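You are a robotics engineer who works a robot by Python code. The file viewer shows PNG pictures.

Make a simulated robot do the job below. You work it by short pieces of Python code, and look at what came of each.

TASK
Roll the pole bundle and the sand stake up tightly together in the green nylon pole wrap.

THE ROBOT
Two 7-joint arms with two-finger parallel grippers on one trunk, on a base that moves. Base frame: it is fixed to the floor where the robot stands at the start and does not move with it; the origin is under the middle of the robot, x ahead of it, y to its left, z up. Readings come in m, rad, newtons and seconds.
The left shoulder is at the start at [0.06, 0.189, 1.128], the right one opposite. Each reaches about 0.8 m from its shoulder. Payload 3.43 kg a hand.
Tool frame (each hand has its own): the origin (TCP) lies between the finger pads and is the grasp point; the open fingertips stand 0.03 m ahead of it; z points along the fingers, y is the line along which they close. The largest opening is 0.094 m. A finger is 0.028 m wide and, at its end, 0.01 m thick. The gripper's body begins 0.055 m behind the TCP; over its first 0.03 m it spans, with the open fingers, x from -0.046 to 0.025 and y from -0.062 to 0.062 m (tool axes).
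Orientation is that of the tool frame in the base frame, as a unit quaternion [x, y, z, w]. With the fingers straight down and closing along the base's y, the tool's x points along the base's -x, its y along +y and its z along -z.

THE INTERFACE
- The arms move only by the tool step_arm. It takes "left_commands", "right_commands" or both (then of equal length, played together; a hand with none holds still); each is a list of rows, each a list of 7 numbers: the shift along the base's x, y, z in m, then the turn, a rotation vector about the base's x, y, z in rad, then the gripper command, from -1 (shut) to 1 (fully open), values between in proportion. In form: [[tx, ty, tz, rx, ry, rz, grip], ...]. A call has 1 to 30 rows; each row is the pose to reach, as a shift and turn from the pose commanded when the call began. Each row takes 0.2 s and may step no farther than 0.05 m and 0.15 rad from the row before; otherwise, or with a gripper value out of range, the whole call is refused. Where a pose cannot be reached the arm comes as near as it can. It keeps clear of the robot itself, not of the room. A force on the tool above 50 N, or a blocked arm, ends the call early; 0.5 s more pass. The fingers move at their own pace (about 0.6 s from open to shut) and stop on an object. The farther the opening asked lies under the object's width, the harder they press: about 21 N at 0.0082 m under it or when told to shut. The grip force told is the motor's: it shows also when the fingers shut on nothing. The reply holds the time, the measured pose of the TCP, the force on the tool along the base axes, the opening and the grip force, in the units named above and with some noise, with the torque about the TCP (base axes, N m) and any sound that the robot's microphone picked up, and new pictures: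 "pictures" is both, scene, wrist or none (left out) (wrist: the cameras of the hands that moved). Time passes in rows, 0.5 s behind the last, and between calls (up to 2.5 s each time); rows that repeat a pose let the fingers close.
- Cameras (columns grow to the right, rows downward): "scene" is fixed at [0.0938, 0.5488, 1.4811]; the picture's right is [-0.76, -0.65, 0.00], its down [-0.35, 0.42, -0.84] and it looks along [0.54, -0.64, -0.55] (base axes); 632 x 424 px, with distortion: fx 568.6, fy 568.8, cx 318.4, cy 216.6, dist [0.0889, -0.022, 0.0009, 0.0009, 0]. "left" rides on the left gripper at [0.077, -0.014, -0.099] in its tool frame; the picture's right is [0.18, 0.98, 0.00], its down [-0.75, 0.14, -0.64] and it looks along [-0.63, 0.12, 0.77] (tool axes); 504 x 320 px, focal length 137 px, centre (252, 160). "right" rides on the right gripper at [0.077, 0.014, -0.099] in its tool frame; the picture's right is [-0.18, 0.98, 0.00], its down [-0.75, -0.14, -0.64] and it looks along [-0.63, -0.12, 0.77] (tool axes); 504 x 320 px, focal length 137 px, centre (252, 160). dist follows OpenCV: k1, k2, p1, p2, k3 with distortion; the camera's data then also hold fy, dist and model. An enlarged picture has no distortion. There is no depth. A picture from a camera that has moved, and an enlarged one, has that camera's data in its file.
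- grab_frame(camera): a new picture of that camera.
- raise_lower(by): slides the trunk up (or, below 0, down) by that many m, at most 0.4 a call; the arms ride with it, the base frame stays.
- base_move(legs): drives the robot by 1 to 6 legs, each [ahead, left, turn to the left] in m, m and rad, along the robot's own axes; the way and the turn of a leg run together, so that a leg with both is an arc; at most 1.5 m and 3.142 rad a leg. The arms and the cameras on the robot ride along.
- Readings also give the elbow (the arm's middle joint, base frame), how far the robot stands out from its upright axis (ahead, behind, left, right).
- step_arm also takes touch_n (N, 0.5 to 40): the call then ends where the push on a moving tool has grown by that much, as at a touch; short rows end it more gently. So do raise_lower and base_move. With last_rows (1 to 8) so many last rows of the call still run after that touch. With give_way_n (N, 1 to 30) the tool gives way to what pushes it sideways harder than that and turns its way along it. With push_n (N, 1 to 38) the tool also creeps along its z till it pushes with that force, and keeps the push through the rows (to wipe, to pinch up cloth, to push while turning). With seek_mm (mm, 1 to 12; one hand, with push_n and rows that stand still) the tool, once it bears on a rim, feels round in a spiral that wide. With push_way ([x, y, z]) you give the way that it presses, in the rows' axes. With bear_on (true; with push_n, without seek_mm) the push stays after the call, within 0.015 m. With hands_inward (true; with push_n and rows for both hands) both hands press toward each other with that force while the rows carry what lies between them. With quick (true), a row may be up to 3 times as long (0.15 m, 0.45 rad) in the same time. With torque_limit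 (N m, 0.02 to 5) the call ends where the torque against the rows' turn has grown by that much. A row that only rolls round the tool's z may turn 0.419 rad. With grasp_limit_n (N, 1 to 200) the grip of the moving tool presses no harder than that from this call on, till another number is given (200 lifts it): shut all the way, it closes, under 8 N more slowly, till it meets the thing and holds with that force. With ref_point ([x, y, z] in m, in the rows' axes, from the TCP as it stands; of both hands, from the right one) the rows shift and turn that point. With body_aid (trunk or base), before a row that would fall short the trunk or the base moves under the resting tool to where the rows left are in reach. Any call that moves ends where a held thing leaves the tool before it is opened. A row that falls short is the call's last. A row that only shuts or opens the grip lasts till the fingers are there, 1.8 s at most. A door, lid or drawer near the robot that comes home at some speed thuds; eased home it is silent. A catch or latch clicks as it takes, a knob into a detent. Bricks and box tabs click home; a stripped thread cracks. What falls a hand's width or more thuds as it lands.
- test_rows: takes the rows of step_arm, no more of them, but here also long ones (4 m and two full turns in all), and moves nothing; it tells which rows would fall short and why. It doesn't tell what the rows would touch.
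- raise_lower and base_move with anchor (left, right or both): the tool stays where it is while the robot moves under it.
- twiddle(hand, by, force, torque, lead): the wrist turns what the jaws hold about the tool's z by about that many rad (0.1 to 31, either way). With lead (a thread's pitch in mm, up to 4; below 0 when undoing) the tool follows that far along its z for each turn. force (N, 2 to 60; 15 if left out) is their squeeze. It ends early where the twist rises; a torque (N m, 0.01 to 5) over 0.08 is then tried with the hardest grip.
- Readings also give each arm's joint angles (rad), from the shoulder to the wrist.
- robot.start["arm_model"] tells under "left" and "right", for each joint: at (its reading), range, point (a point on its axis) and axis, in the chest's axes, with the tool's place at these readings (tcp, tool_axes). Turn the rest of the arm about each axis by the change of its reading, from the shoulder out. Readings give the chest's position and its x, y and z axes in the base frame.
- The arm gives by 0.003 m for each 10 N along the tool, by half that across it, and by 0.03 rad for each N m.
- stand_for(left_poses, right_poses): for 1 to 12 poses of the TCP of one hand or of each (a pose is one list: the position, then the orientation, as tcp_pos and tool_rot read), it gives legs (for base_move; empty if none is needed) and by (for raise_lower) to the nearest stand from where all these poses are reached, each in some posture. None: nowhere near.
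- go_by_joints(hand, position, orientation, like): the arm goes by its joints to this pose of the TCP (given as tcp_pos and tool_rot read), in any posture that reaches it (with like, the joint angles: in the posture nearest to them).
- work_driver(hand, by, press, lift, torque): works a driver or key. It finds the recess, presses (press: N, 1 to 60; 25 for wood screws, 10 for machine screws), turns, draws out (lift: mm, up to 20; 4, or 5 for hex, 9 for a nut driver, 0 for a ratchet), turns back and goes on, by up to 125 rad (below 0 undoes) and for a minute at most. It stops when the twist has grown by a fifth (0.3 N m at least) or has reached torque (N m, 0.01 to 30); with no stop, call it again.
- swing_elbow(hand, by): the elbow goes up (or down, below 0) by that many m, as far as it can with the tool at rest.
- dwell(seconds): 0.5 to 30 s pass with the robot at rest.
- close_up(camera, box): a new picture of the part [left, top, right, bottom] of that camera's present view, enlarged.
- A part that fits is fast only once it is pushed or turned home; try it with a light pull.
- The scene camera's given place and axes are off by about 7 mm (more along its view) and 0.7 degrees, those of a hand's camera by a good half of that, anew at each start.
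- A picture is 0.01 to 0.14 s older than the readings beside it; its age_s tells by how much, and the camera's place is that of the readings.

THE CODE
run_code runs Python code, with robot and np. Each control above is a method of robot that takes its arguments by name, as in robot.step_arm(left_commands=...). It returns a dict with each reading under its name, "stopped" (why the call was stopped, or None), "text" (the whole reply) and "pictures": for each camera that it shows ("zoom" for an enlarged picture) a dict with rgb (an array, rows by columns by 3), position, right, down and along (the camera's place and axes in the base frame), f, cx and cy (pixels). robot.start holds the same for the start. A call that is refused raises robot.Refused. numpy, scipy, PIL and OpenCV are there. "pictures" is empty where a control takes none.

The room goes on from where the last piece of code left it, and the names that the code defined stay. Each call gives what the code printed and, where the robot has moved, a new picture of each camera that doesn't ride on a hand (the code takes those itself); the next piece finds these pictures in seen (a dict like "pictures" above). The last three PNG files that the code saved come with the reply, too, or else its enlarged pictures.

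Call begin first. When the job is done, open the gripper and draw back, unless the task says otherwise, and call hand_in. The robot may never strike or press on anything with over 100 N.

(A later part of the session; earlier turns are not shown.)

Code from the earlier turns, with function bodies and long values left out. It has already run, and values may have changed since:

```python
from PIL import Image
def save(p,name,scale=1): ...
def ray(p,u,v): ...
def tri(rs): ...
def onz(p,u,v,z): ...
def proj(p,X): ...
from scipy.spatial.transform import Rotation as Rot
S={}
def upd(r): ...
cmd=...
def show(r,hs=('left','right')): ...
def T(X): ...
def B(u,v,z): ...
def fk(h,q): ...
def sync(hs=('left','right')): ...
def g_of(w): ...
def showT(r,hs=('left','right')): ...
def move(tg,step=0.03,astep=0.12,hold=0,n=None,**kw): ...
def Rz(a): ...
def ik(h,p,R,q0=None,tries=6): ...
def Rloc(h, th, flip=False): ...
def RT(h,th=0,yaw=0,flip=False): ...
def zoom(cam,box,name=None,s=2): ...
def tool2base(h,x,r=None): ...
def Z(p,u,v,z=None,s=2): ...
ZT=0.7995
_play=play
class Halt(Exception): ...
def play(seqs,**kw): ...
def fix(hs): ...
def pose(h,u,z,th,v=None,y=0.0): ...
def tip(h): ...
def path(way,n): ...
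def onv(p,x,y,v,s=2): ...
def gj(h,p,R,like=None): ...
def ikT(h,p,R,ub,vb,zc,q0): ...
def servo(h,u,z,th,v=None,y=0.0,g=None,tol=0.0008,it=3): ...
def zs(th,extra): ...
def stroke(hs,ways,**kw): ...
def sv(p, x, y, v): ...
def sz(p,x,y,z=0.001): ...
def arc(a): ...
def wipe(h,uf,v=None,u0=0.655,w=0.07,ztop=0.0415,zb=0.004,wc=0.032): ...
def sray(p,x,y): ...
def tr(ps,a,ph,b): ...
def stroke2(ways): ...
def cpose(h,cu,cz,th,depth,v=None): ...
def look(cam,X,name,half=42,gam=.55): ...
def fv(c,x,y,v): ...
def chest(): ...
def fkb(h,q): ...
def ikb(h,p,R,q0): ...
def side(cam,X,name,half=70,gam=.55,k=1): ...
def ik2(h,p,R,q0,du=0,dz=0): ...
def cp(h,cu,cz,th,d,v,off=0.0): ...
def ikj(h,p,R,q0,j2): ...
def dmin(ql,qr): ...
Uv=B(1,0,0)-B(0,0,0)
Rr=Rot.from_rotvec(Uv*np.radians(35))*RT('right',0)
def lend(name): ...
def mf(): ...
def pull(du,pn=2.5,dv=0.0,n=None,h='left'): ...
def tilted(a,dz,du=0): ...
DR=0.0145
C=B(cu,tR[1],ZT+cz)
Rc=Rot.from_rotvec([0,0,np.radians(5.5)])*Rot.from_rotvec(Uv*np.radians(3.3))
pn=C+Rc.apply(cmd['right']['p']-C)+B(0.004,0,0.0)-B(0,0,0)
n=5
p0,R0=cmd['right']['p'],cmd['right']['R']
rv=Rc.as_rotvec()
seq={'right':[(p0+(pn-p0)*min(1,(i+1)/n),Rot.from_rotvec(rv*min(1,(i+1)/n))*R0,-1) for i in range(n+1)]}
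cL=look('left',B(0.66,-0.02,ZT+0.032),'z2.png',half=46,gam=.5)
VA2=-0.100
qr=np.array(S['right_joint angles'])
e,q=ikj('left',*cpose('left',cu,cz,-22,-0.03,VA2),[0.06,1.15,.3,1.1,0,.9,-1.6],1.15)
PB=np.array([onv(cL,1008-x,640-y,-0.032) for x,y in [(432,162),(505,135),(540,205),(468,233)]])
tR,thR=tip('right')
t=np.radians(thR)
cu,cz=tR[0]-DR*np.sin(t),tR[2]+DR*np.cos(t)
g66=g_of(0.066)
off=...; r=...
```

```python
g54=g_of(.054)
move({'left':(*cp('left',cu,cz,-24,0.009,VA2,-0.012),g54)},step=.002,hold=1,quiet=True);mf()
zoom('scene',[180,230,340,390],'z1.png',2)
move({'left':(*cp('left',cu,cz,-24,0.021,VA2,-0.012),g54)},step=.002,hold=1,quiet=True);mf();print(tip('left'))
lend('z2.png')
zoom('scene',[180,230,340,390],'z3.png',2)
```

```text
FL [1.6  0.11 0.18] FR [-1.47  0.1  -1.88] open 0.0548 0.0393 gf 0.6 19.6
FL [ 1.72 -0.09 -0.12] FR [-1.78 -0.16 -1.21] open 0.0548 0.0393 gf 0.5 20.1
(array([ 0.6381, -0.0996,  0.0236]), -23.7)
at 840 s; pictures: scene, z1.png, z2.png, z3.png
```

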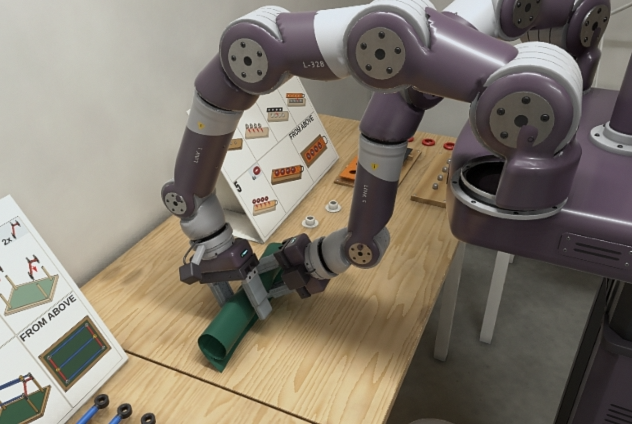

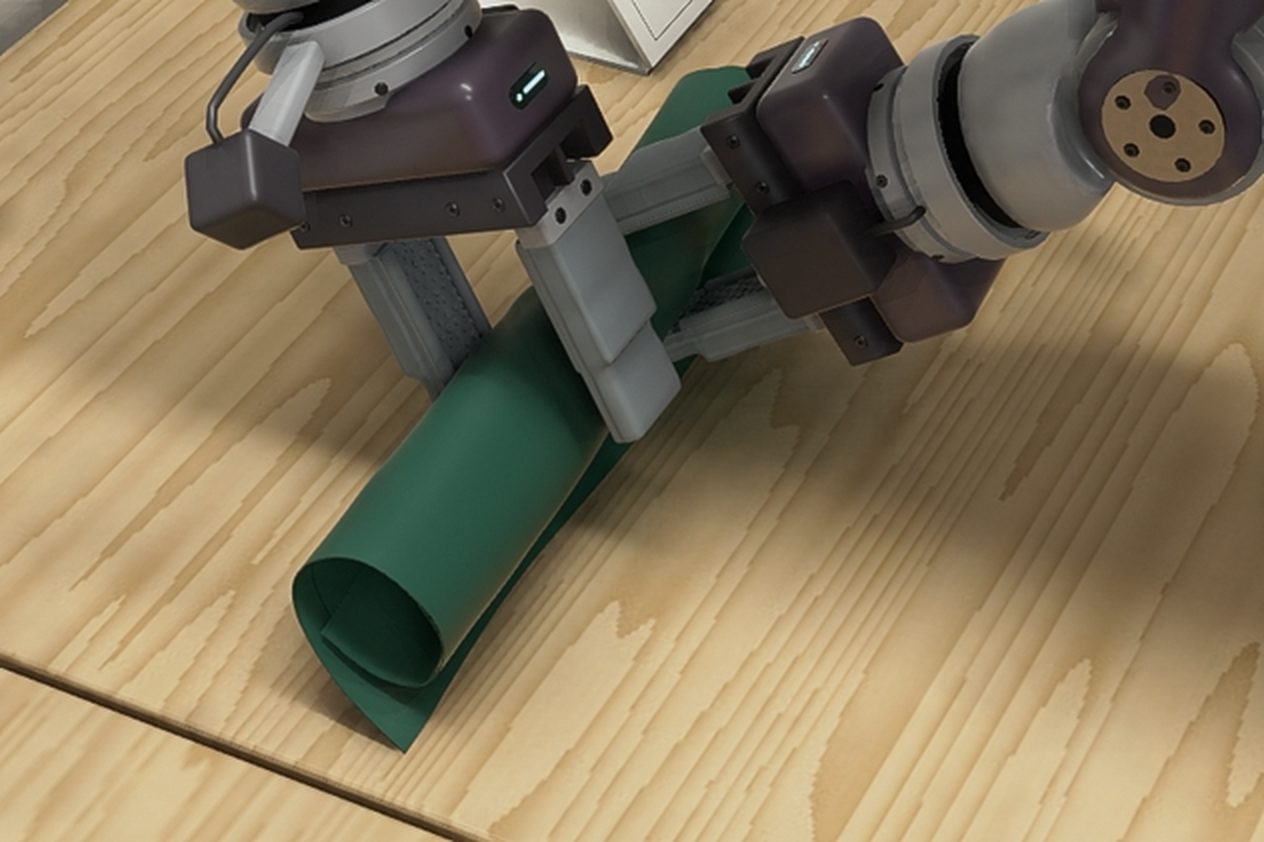

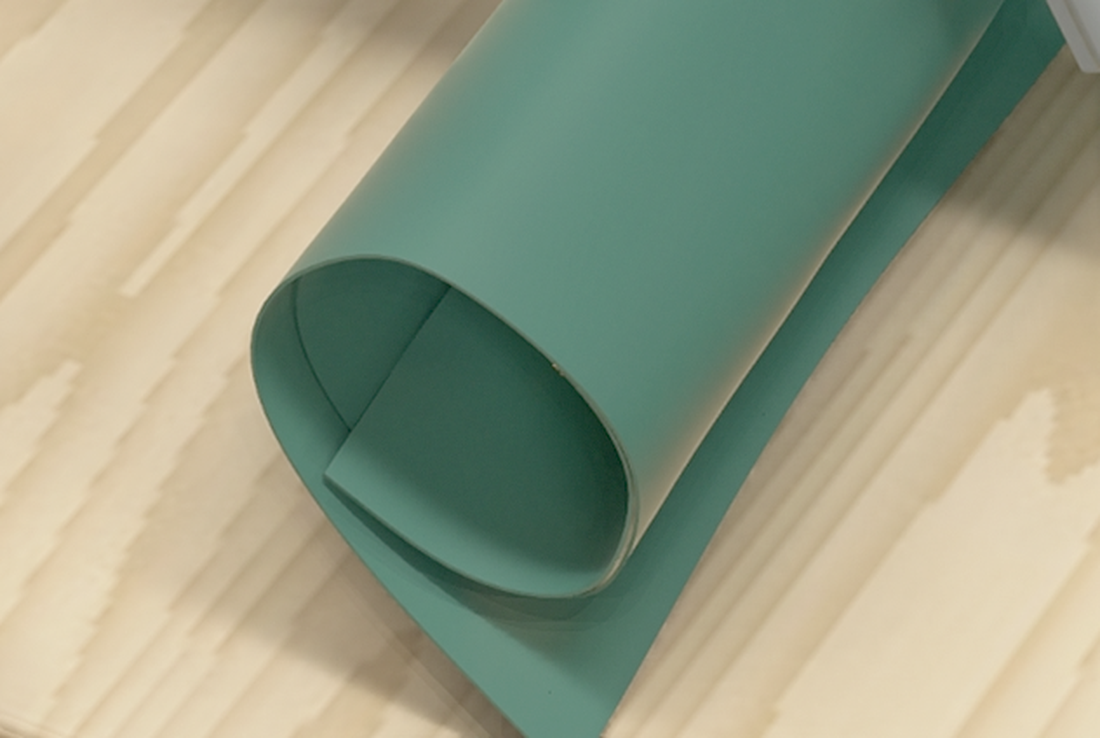

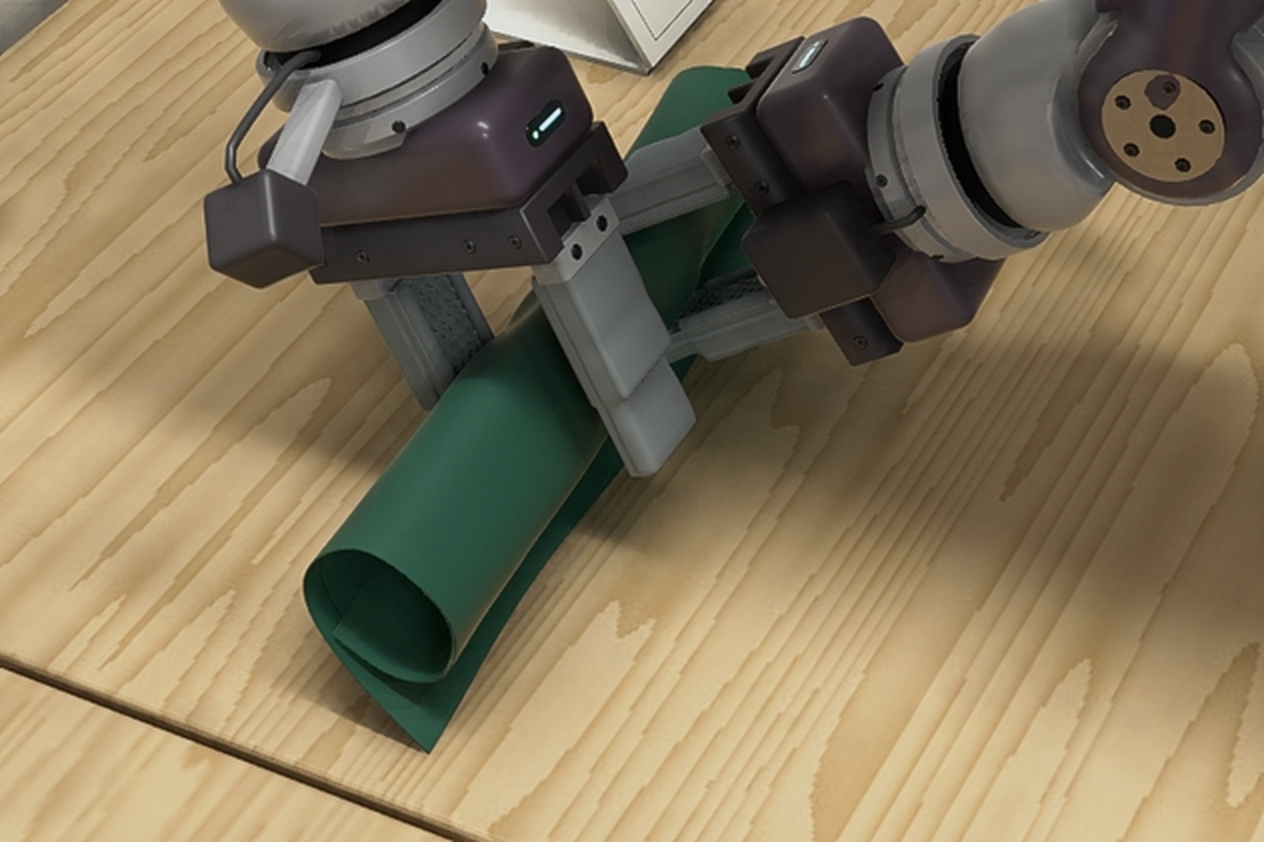

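```python
print(cu,cz,DR,VA2)
print(tip('left'),tip('right'))
```

```text
0.658566917454845 0.039239666740641985 0.0145 -0.1
(array([ 0.6381, -0.0996,  0.0236]), -23.7) (array([ 0.671 , -0.169 ,  0.0309]), 56.6)
at 840 s; pictures: none, as the robot has not moved
```

```python
r=mf()
zoom('scene',[180,230,340,390],'a.png',2)
lend('b.png')
p=robot.grab_frame(camera='left')['pictures']['left']
Image.fromarray(np.clip((p['rgb']/255.)**.6*255,0,255).astype(np.uint8)[::-1,::-1]).resize((1260,800),Image.LANCZOS).save('c.png')
```

```text
FL [ 1.35  0.28 -0.04] FR [-1.62 -0.2  -1.27] open 0.0548 0.0393 gf 0.9 20.3
at 841 s; pictures: scene, a.png, b.png, c.png
```

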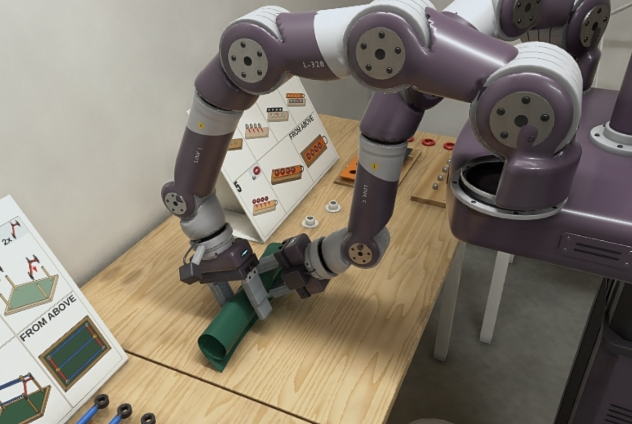

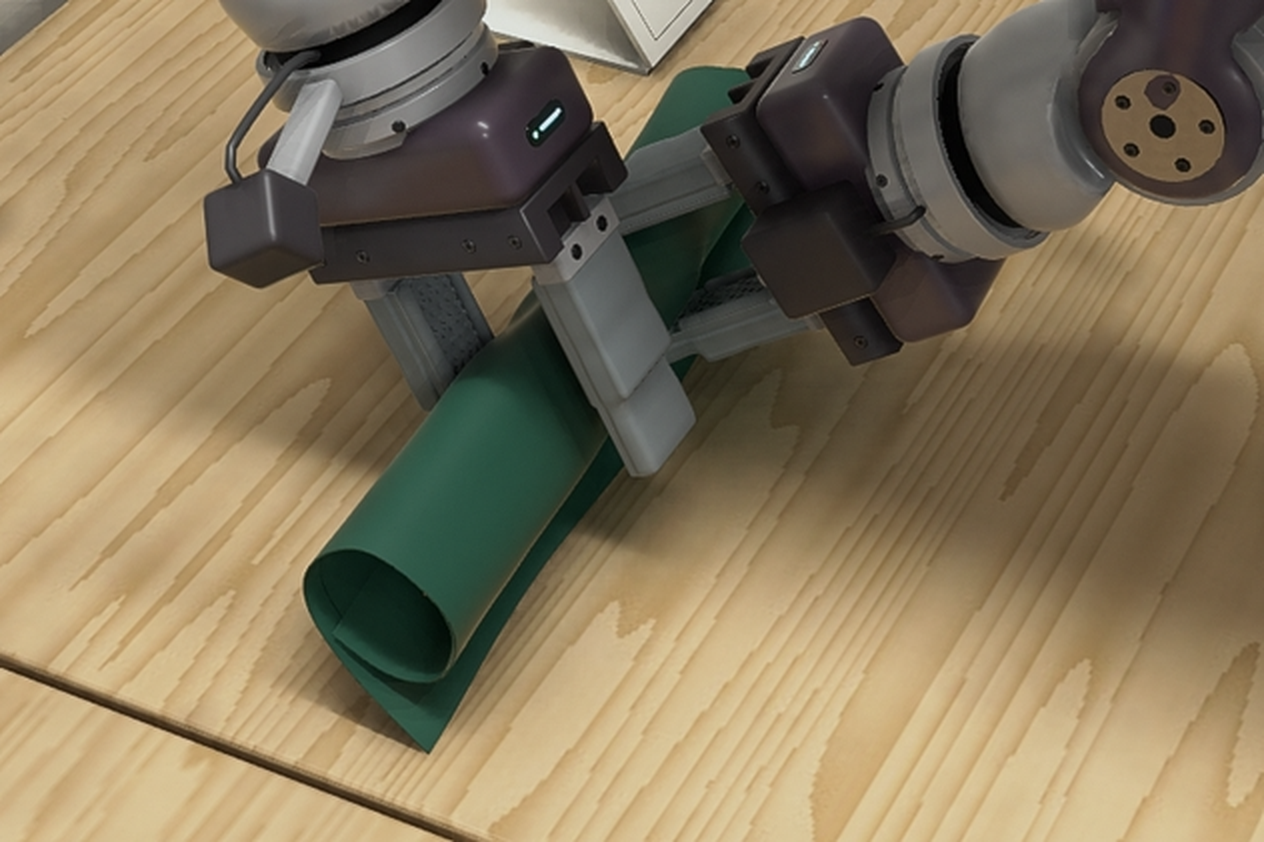

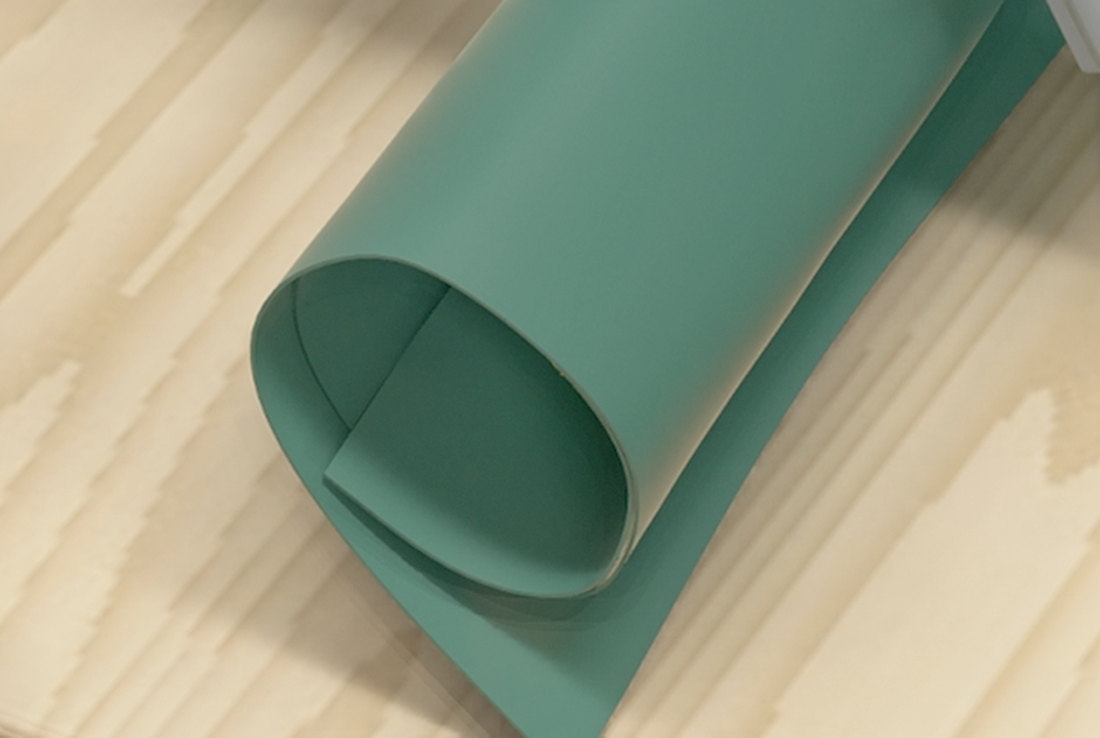

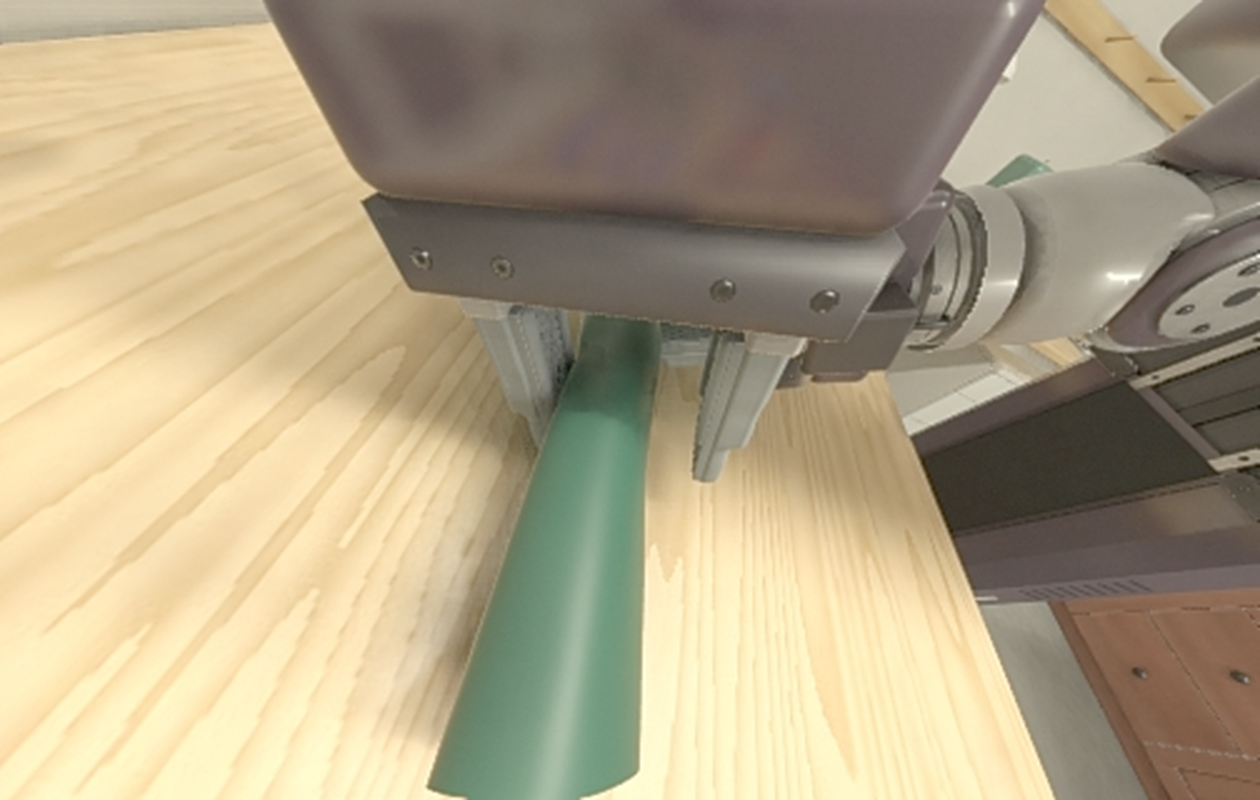

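```python
print(cmd['left']['g'], g_of(0.0548))
s=[]
for w in np.linspace(0.054,0.034,11)[1:]:
    s.append((*cp('left',cu,cz,-24,0.021,VA2,0.0158-w/2),g_of(w)))
s+= [s[-1]]*2
r=play({'left':s},quiet=True,grasp_limit_n=10)
r=mf();print(tip('left'),tip('right'))
zoom('scene',[180,230,340,390],'a.png',2)
```

```text
0.14893617021276584 0.16595744680851077
FL [0.45 0.12 0.33] FR [-0.82  0.1  -1.03] open 0.0338 0.0393 gf 0.6 19.6
(array([ 0.648 , -0.1001,  0.0182]), -23.7) (array([ 0.6714, -0.169 ,  0.031 ]), 56.9)
at 845 s; pictures: scene, a.png
```

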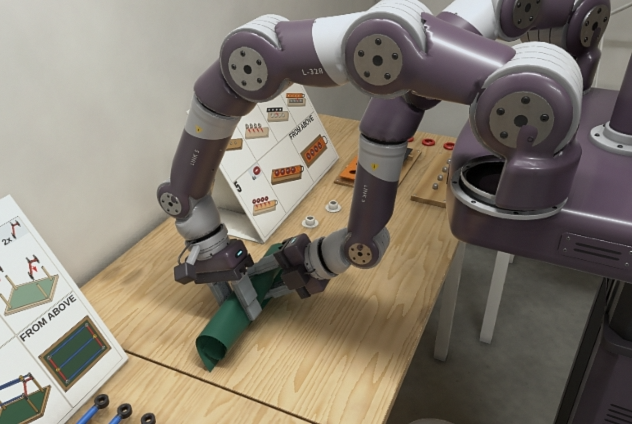

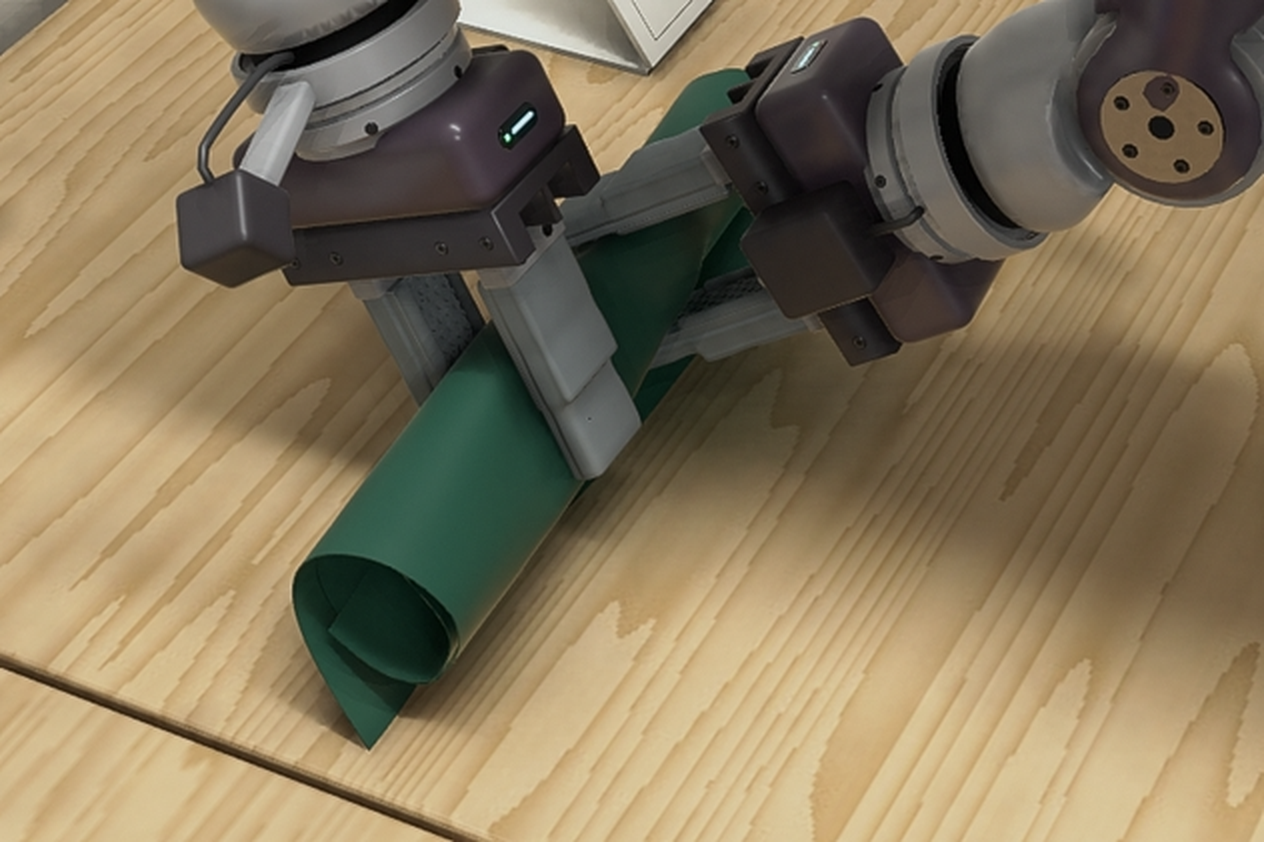

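```python
w=0.034
s=[(*cp('left',cu,cz,-24,0.021,VA2,o-w/2),g_of(w)) for o in (0.0152,0.0146,0.0142,0.0142)]
r=play({'left':s},quiet=True)
r=mf();print(tip('left'),tip('right'))
zoom('scene',[180,230,340,390],'a.png',2)
print([l for l in r['text'].split('\n')][:12])
```

```text
FL [ 1.13 -0.17 -0.39] FR [-1.64  0.14 -0.59] open 0.0338 0.0393 gf 1.3 19.8
(array([ 0.6463, -0.0998,  0.02  ]), -23.7) (array([ 0.6711, -0.169 ,  0.0312]), 57.0)
['time: 846.8', 'left_tcp_pos: [0.6611, 0.0797, 0.847]', 'left_tool_rot: [0.591, 0.78, -0.162, -0.126]', 'left_ft_force: [1.0, 0.6, -0.6]', 'left_mean force: [1.13, 0.14, -0.39]', 'left_wrist_torque: [-0.02, 0.03, 0.04]', 'left_opening: 0.0338', 'left_finger_force: 1.3', 'left_joint angles: [0.052, 1.293, 0.251, 1.145, -0.037, 0.864, -1.593]', 'left_elbow: [0.5998, 0.0522, 1.2653]', 'right_tcp_pos: [0.6687, 0.0064, 0.8469]', 'right_tool_rot: [0.717, -0.507, 0.248, -0.41]']
at 847 s; pictures: scene, a.png
```

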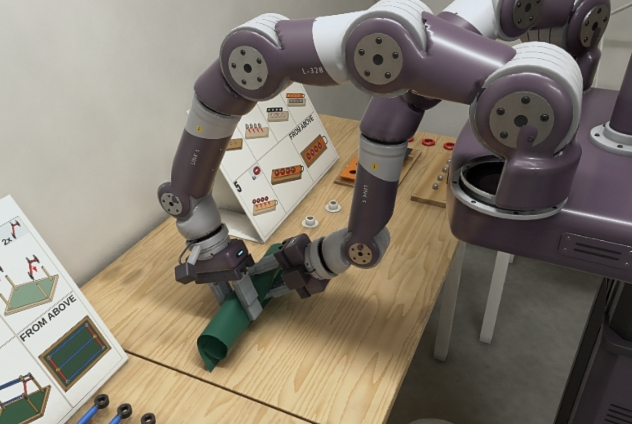

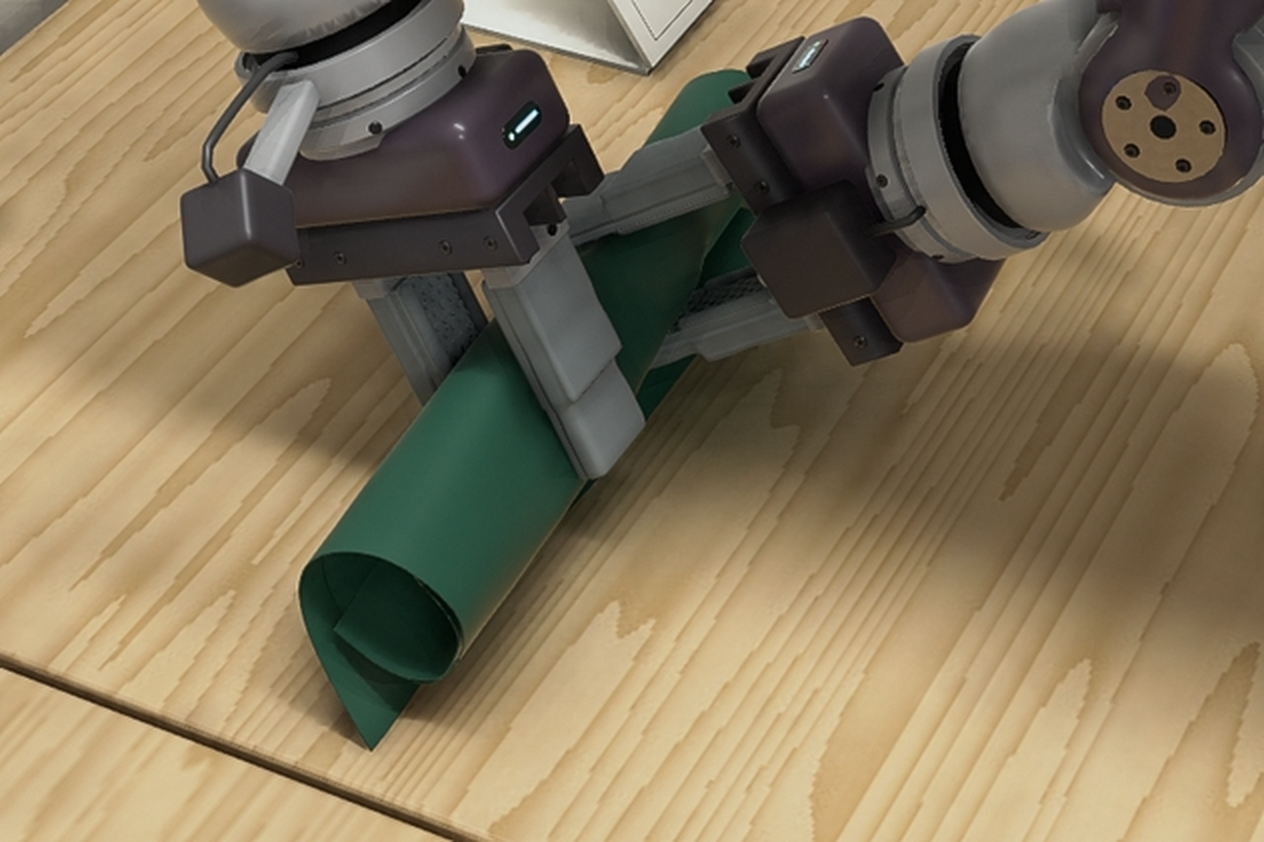

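```python
w=0.038
def L(d,far,w,th=-24): return (*cp('left',cu,cz,th,d,VA2,far-w/2),g_of(w))
s=[L(0.021,0.019,w)]*2+[L(d,0.019,w) for d in (0.017,0.013,0.009,0.006)]+[L(0.006,f,w) for f in (0.017,0.015,0.0145,0.0145)]
r=play({'left':s},quiet=True);r=mf()
lend('b.png')
s=[L(d,0.0145,w) for d in np.linspace(0.006,0.0215,12)[1:]]+[L(0.0215,0.0145,w)]*2
r=play({'left':s},quiet=True);r=mf();print(tip('left'),tip('right'))
zoom('scene',[180,230,340,390],'a.png',2)
```

```text
FL [0.12 0.04 0.2 ] FR [-0.24 -0.11 -1.1 ] open 0.0379 0.0393 gf 0.1 20.3
FL [ 0.77  0.11 -0.23] FR [-1.53 -0.23 -1.2 ] open 0.0381 0.0393 gf 0.6 20.3
(array([ 0.6453, -0.1012,  0.0201]), -23.8) (array([ 0.6711, -0.1691,  0.0309]), 56.6)
at 853 s; pictures: scene, b.png, a.png
```

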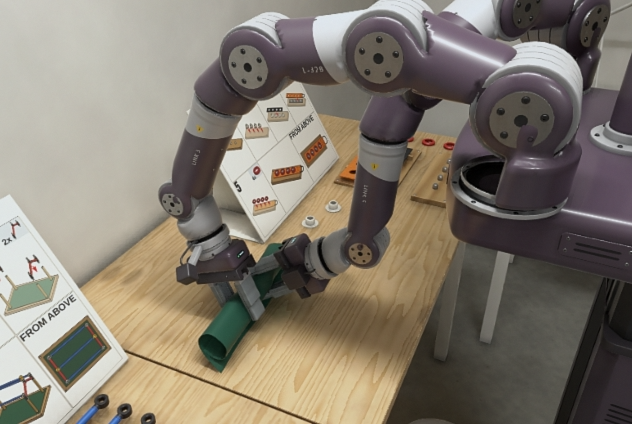

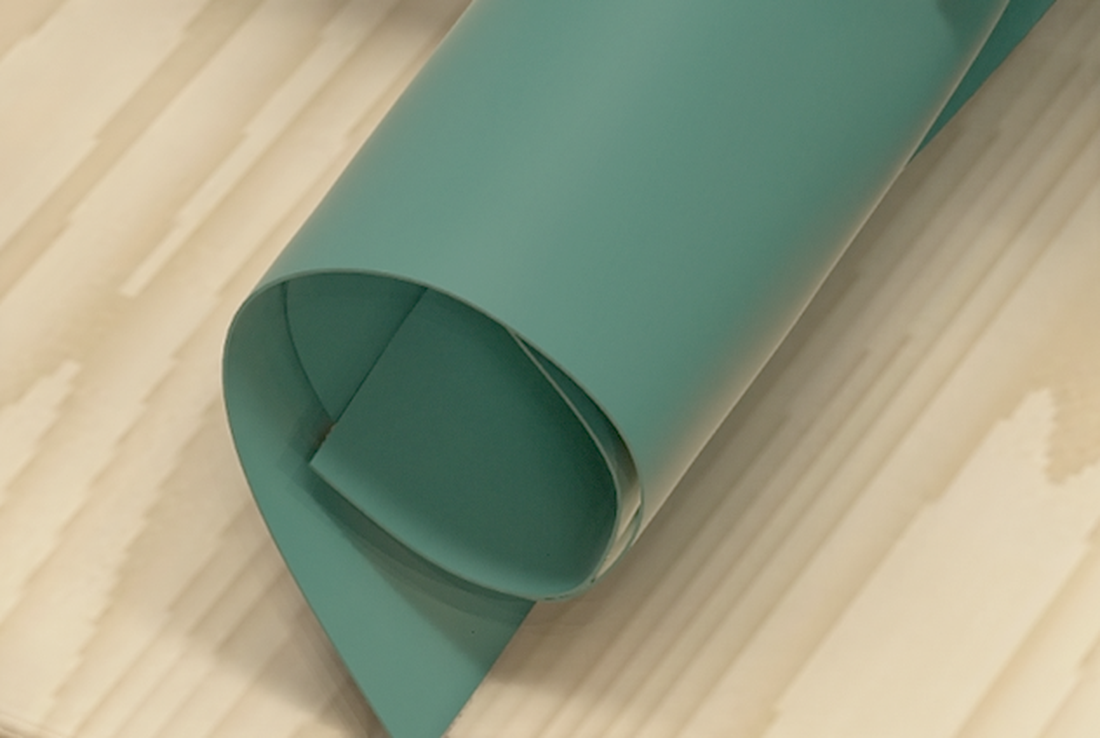

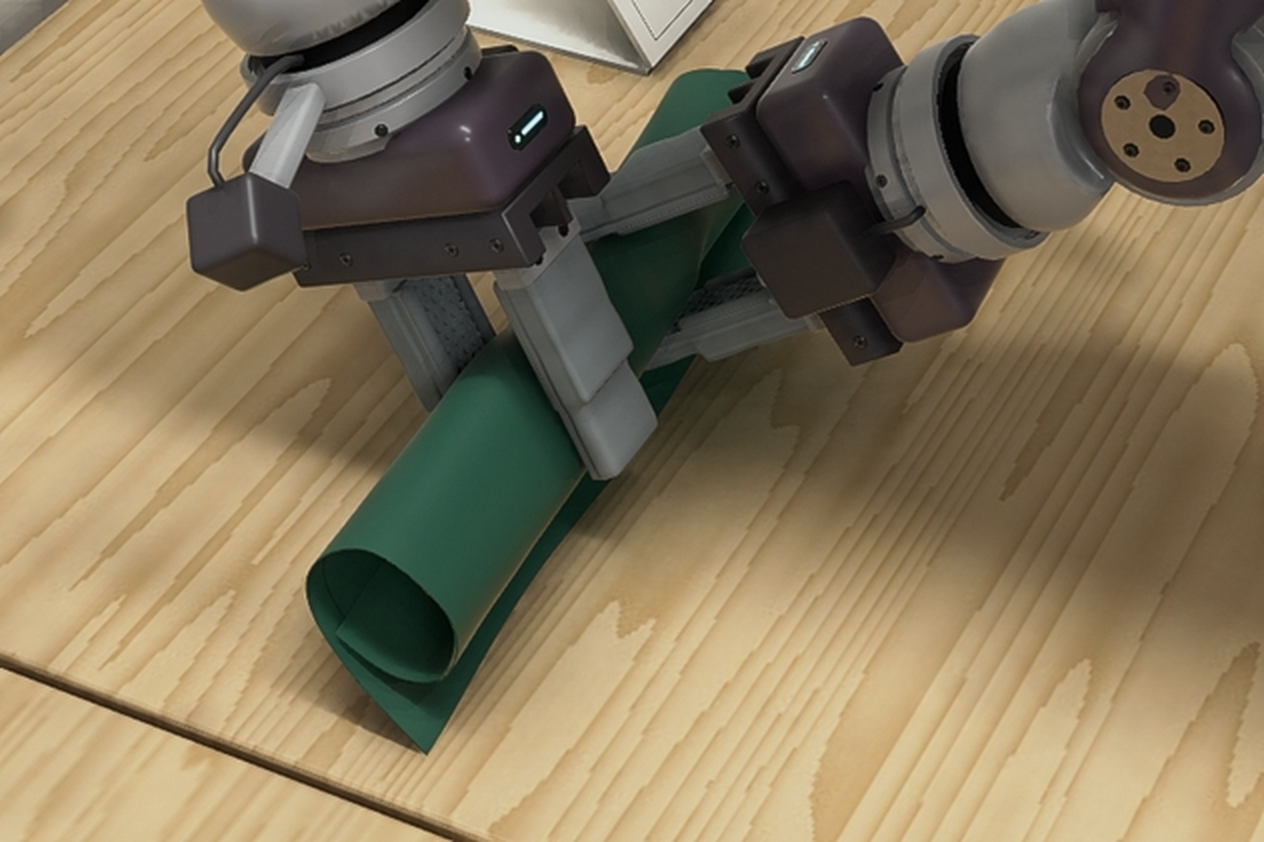

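```python
s=[(*cp('left',cu,cz,-24,0.0215,VA2,o),-1) for o in (-0.004,-0.003,-0.002,-0.001,-0.0005,-0.0005,-0.0005)]
r=play({'left':s},quiet=True,grasp_limit_n=10);r=mf();print(tip('left'),tip('right'))
zoom('scene',[180,230,340,390],'a.png',2)
```

```text
FL [1.78 0.08 0.26] FR [-1.24  0.    0.13] open 0.0316 0.0393 gf 8.8 19.9
(array([ 0.6478, -0.1004,  0.0178]), -24.1) (array([ 0.671 , -0.1693,  0.0312]), 56.9)
at 855 s; pictures: scene, a.png
```

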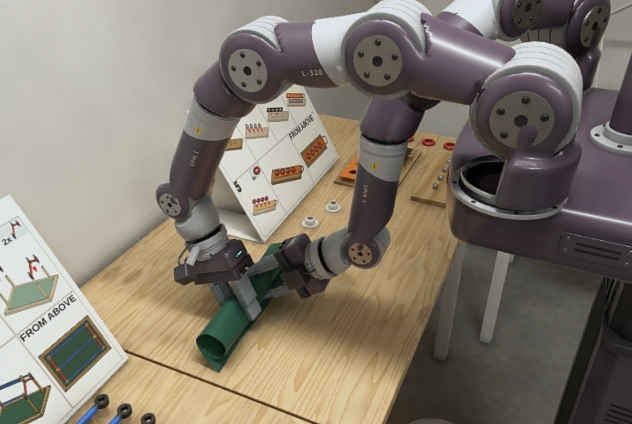

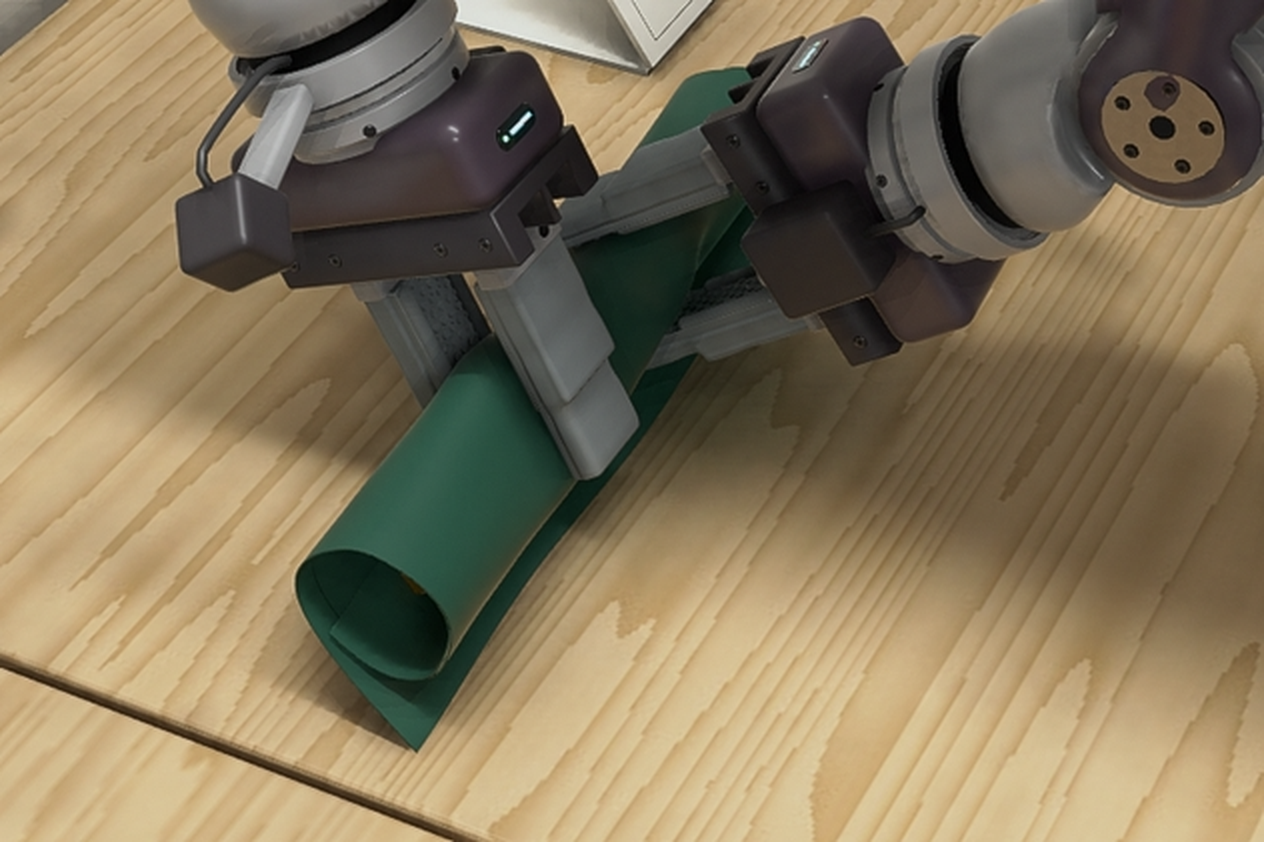

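```python
s=[(*cp('left',cu,cz,-24,0.0215,VA2,0.0003),-1)]*5
r=play({'left':s},quiet=True,grasp_limit_n=18);r=mf();print(tip('left'),tip('right'))
zoom('scene',[180,230,340,390],'a.png',2)
print(T(cmd['right']['p']),cmd['right']['g'],T(cmd['right']['R'].apply([0,0,1])),T(cmd['right']['R'].apply([0,1,0])))
```

```text
FL [ 2.44 -0.37 -0.36] FR [-2.61  0.29  0.7 ] open 0.0305 0.039 gf 14.7 19.2
(array([ 0.6494, -0.1004,  0.0182]), -24.1) (array([ 0.6702, -0.1685,  0.0326]), 57.0)
[ 0.6457 -0.1727  0.8471] -1 [ 0.8313  0.116  -0.5437] [-0.5467 -0.0063 -0.8373]
at 857 s; pictures: scene, a.png
```

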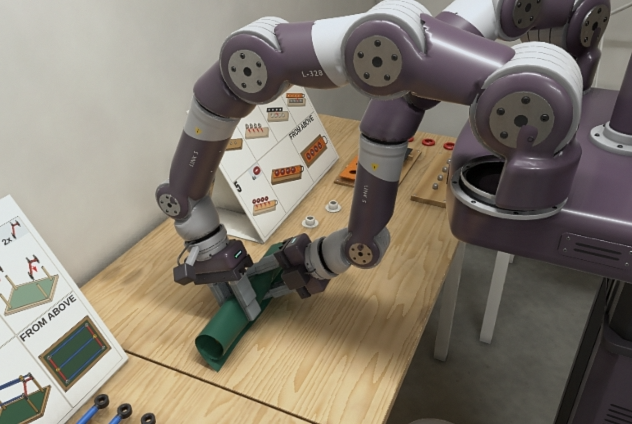

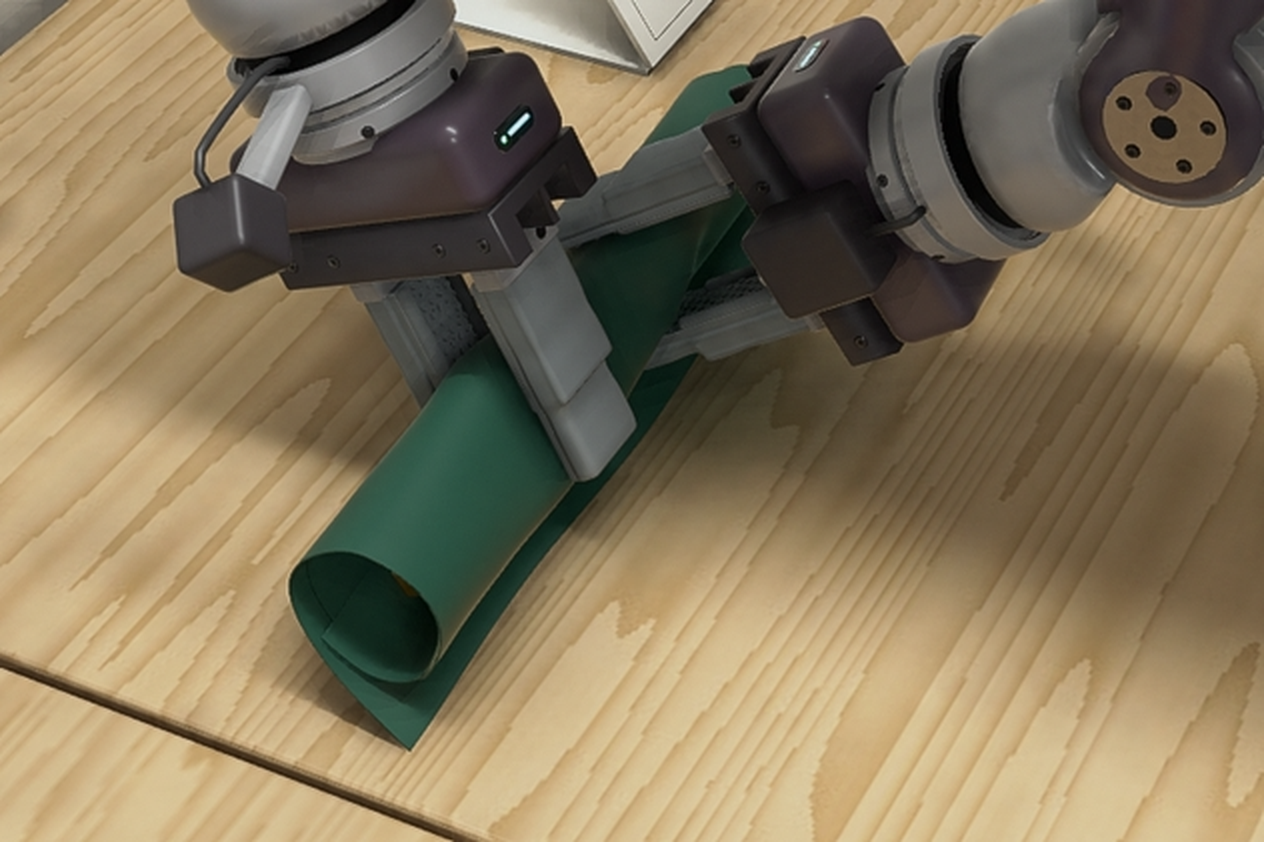

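```python
p0=cmd['right']['p'].copy();R0=cmd['right']['R'];zt=R0.apply([0,0,1])
g=g_of(0.047)
s=[(p0+[0,0,.001],R0,g)]*3
r=play({'right':s},quiet=True);r=mf();print(tip('left'),tip('right'))
zoom('scene',[180,230,340,390],'a.png',2)
s=[(p0+[0,0,.001]-zt*d,R0,g) for d in np.linspace(0,0.028,8)[1:]]
r=play({'right':s},quiet=True);r=mf();print(tip('left'),tip('right'))
zoom('scene',[180,230,340,390],'b.png',2)
```

```text
FL [-0.01 -0.06 -0.21] FR [ 0.23 -0.   -0.24] open 0.0304 0.0474 gf 14.8 0.8
(array([ 0.6491, -0.1002,  0.0184]), -24.0) (array([ 0.6708, -0.1691,  0.0319]), 56.9)
FL [ 0.05  0.07 -0.02] FR [-0.07 -0.08 -0.02] open 0.0304 0.0474 gf 15.0 0.1
(array([ 0.6495, -0.1008,  0.018 ]), -24.0) (array([ 0.6479, -0.1724,  0.048 ]), 56.9)
at 861 s; pictures: scene, a.png, b.png
```

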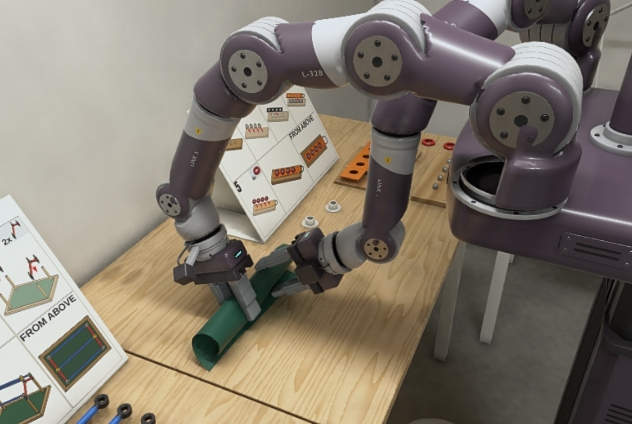

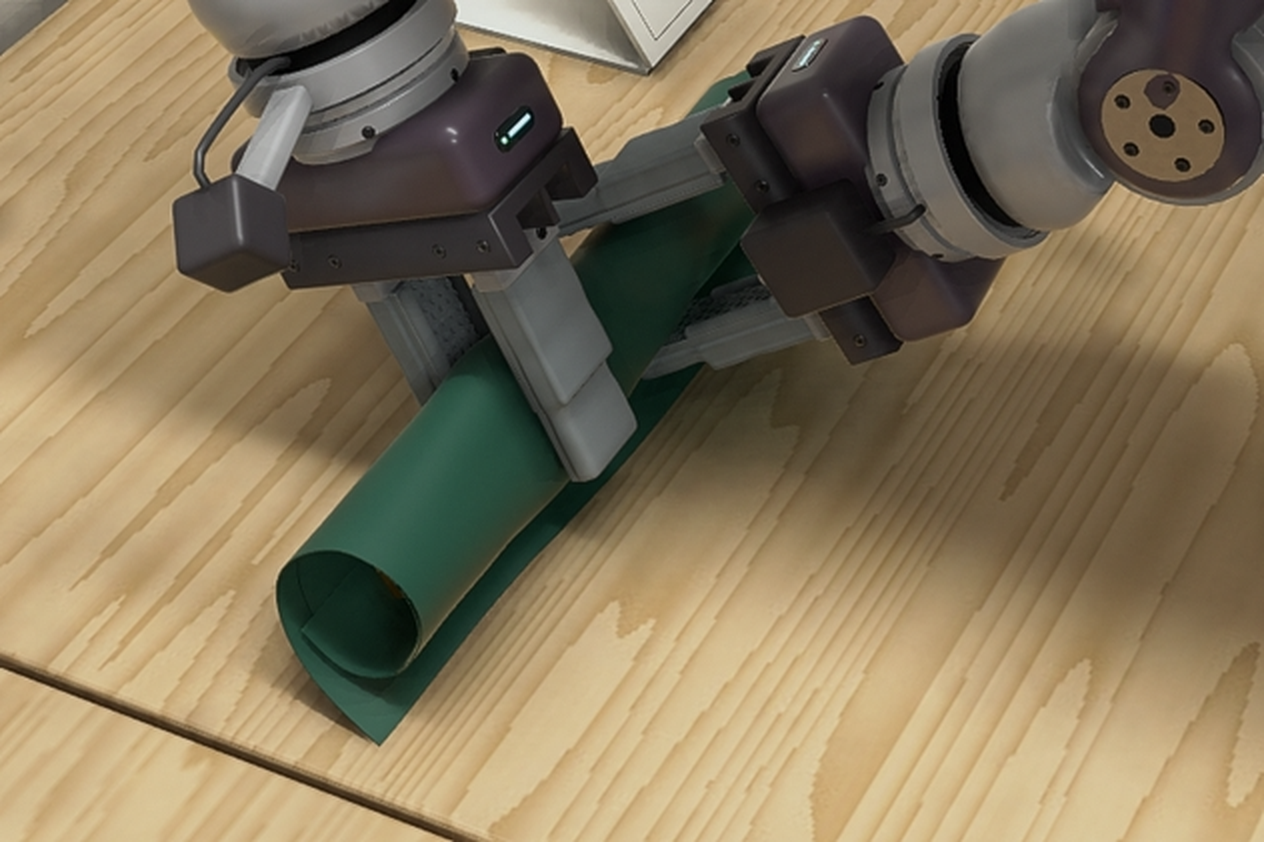

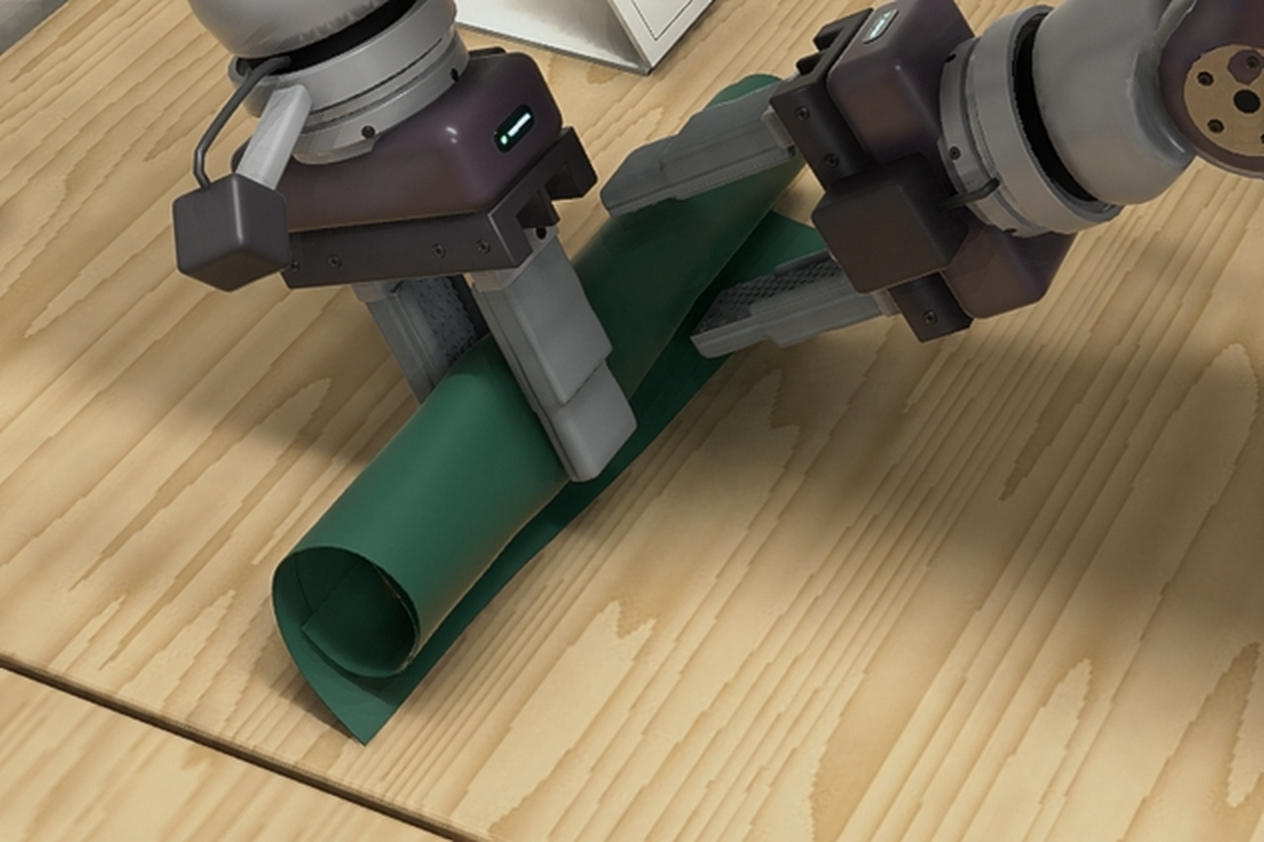

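```python
g=g_of(0.047)
for a in [(0.628,0.066,50,-0.20),(0.620,0.08,42,-0.235),(0.62,0.11,22,-0.29)]:
    r=move({'right':(*pose('right',*a[:3],v=a[3]),g)},step=.012,astep=.07,quiet=True)
print(tip('right'))
zoom('scene',[180,230,340,390],'a.png',2)
r=move({'right':(B(0.64,-0.325,ZT+0.085),Rr,g_of(0.09))},step=.015,astep=.1,quiet=True)
r=move({'right':(B(0.64,-0.325,ZT+0.07),Rr,g_of(0.09))},step=.008,hold=1,quiet=True)
look('right',B(0.655,-0.275,ZT+0.03),'b.png')
r=mf()
```

```text
(array([ 0.6198, -0.2904,  0.1106]), 22.0)
FL [ 0.09 -0.05  0.42] FR [-0.27 -0.04  0.23] open 0.0304 0.0901 gf 14.6 0.1
at 869 s; pictures: scene, a.png, b.png
```

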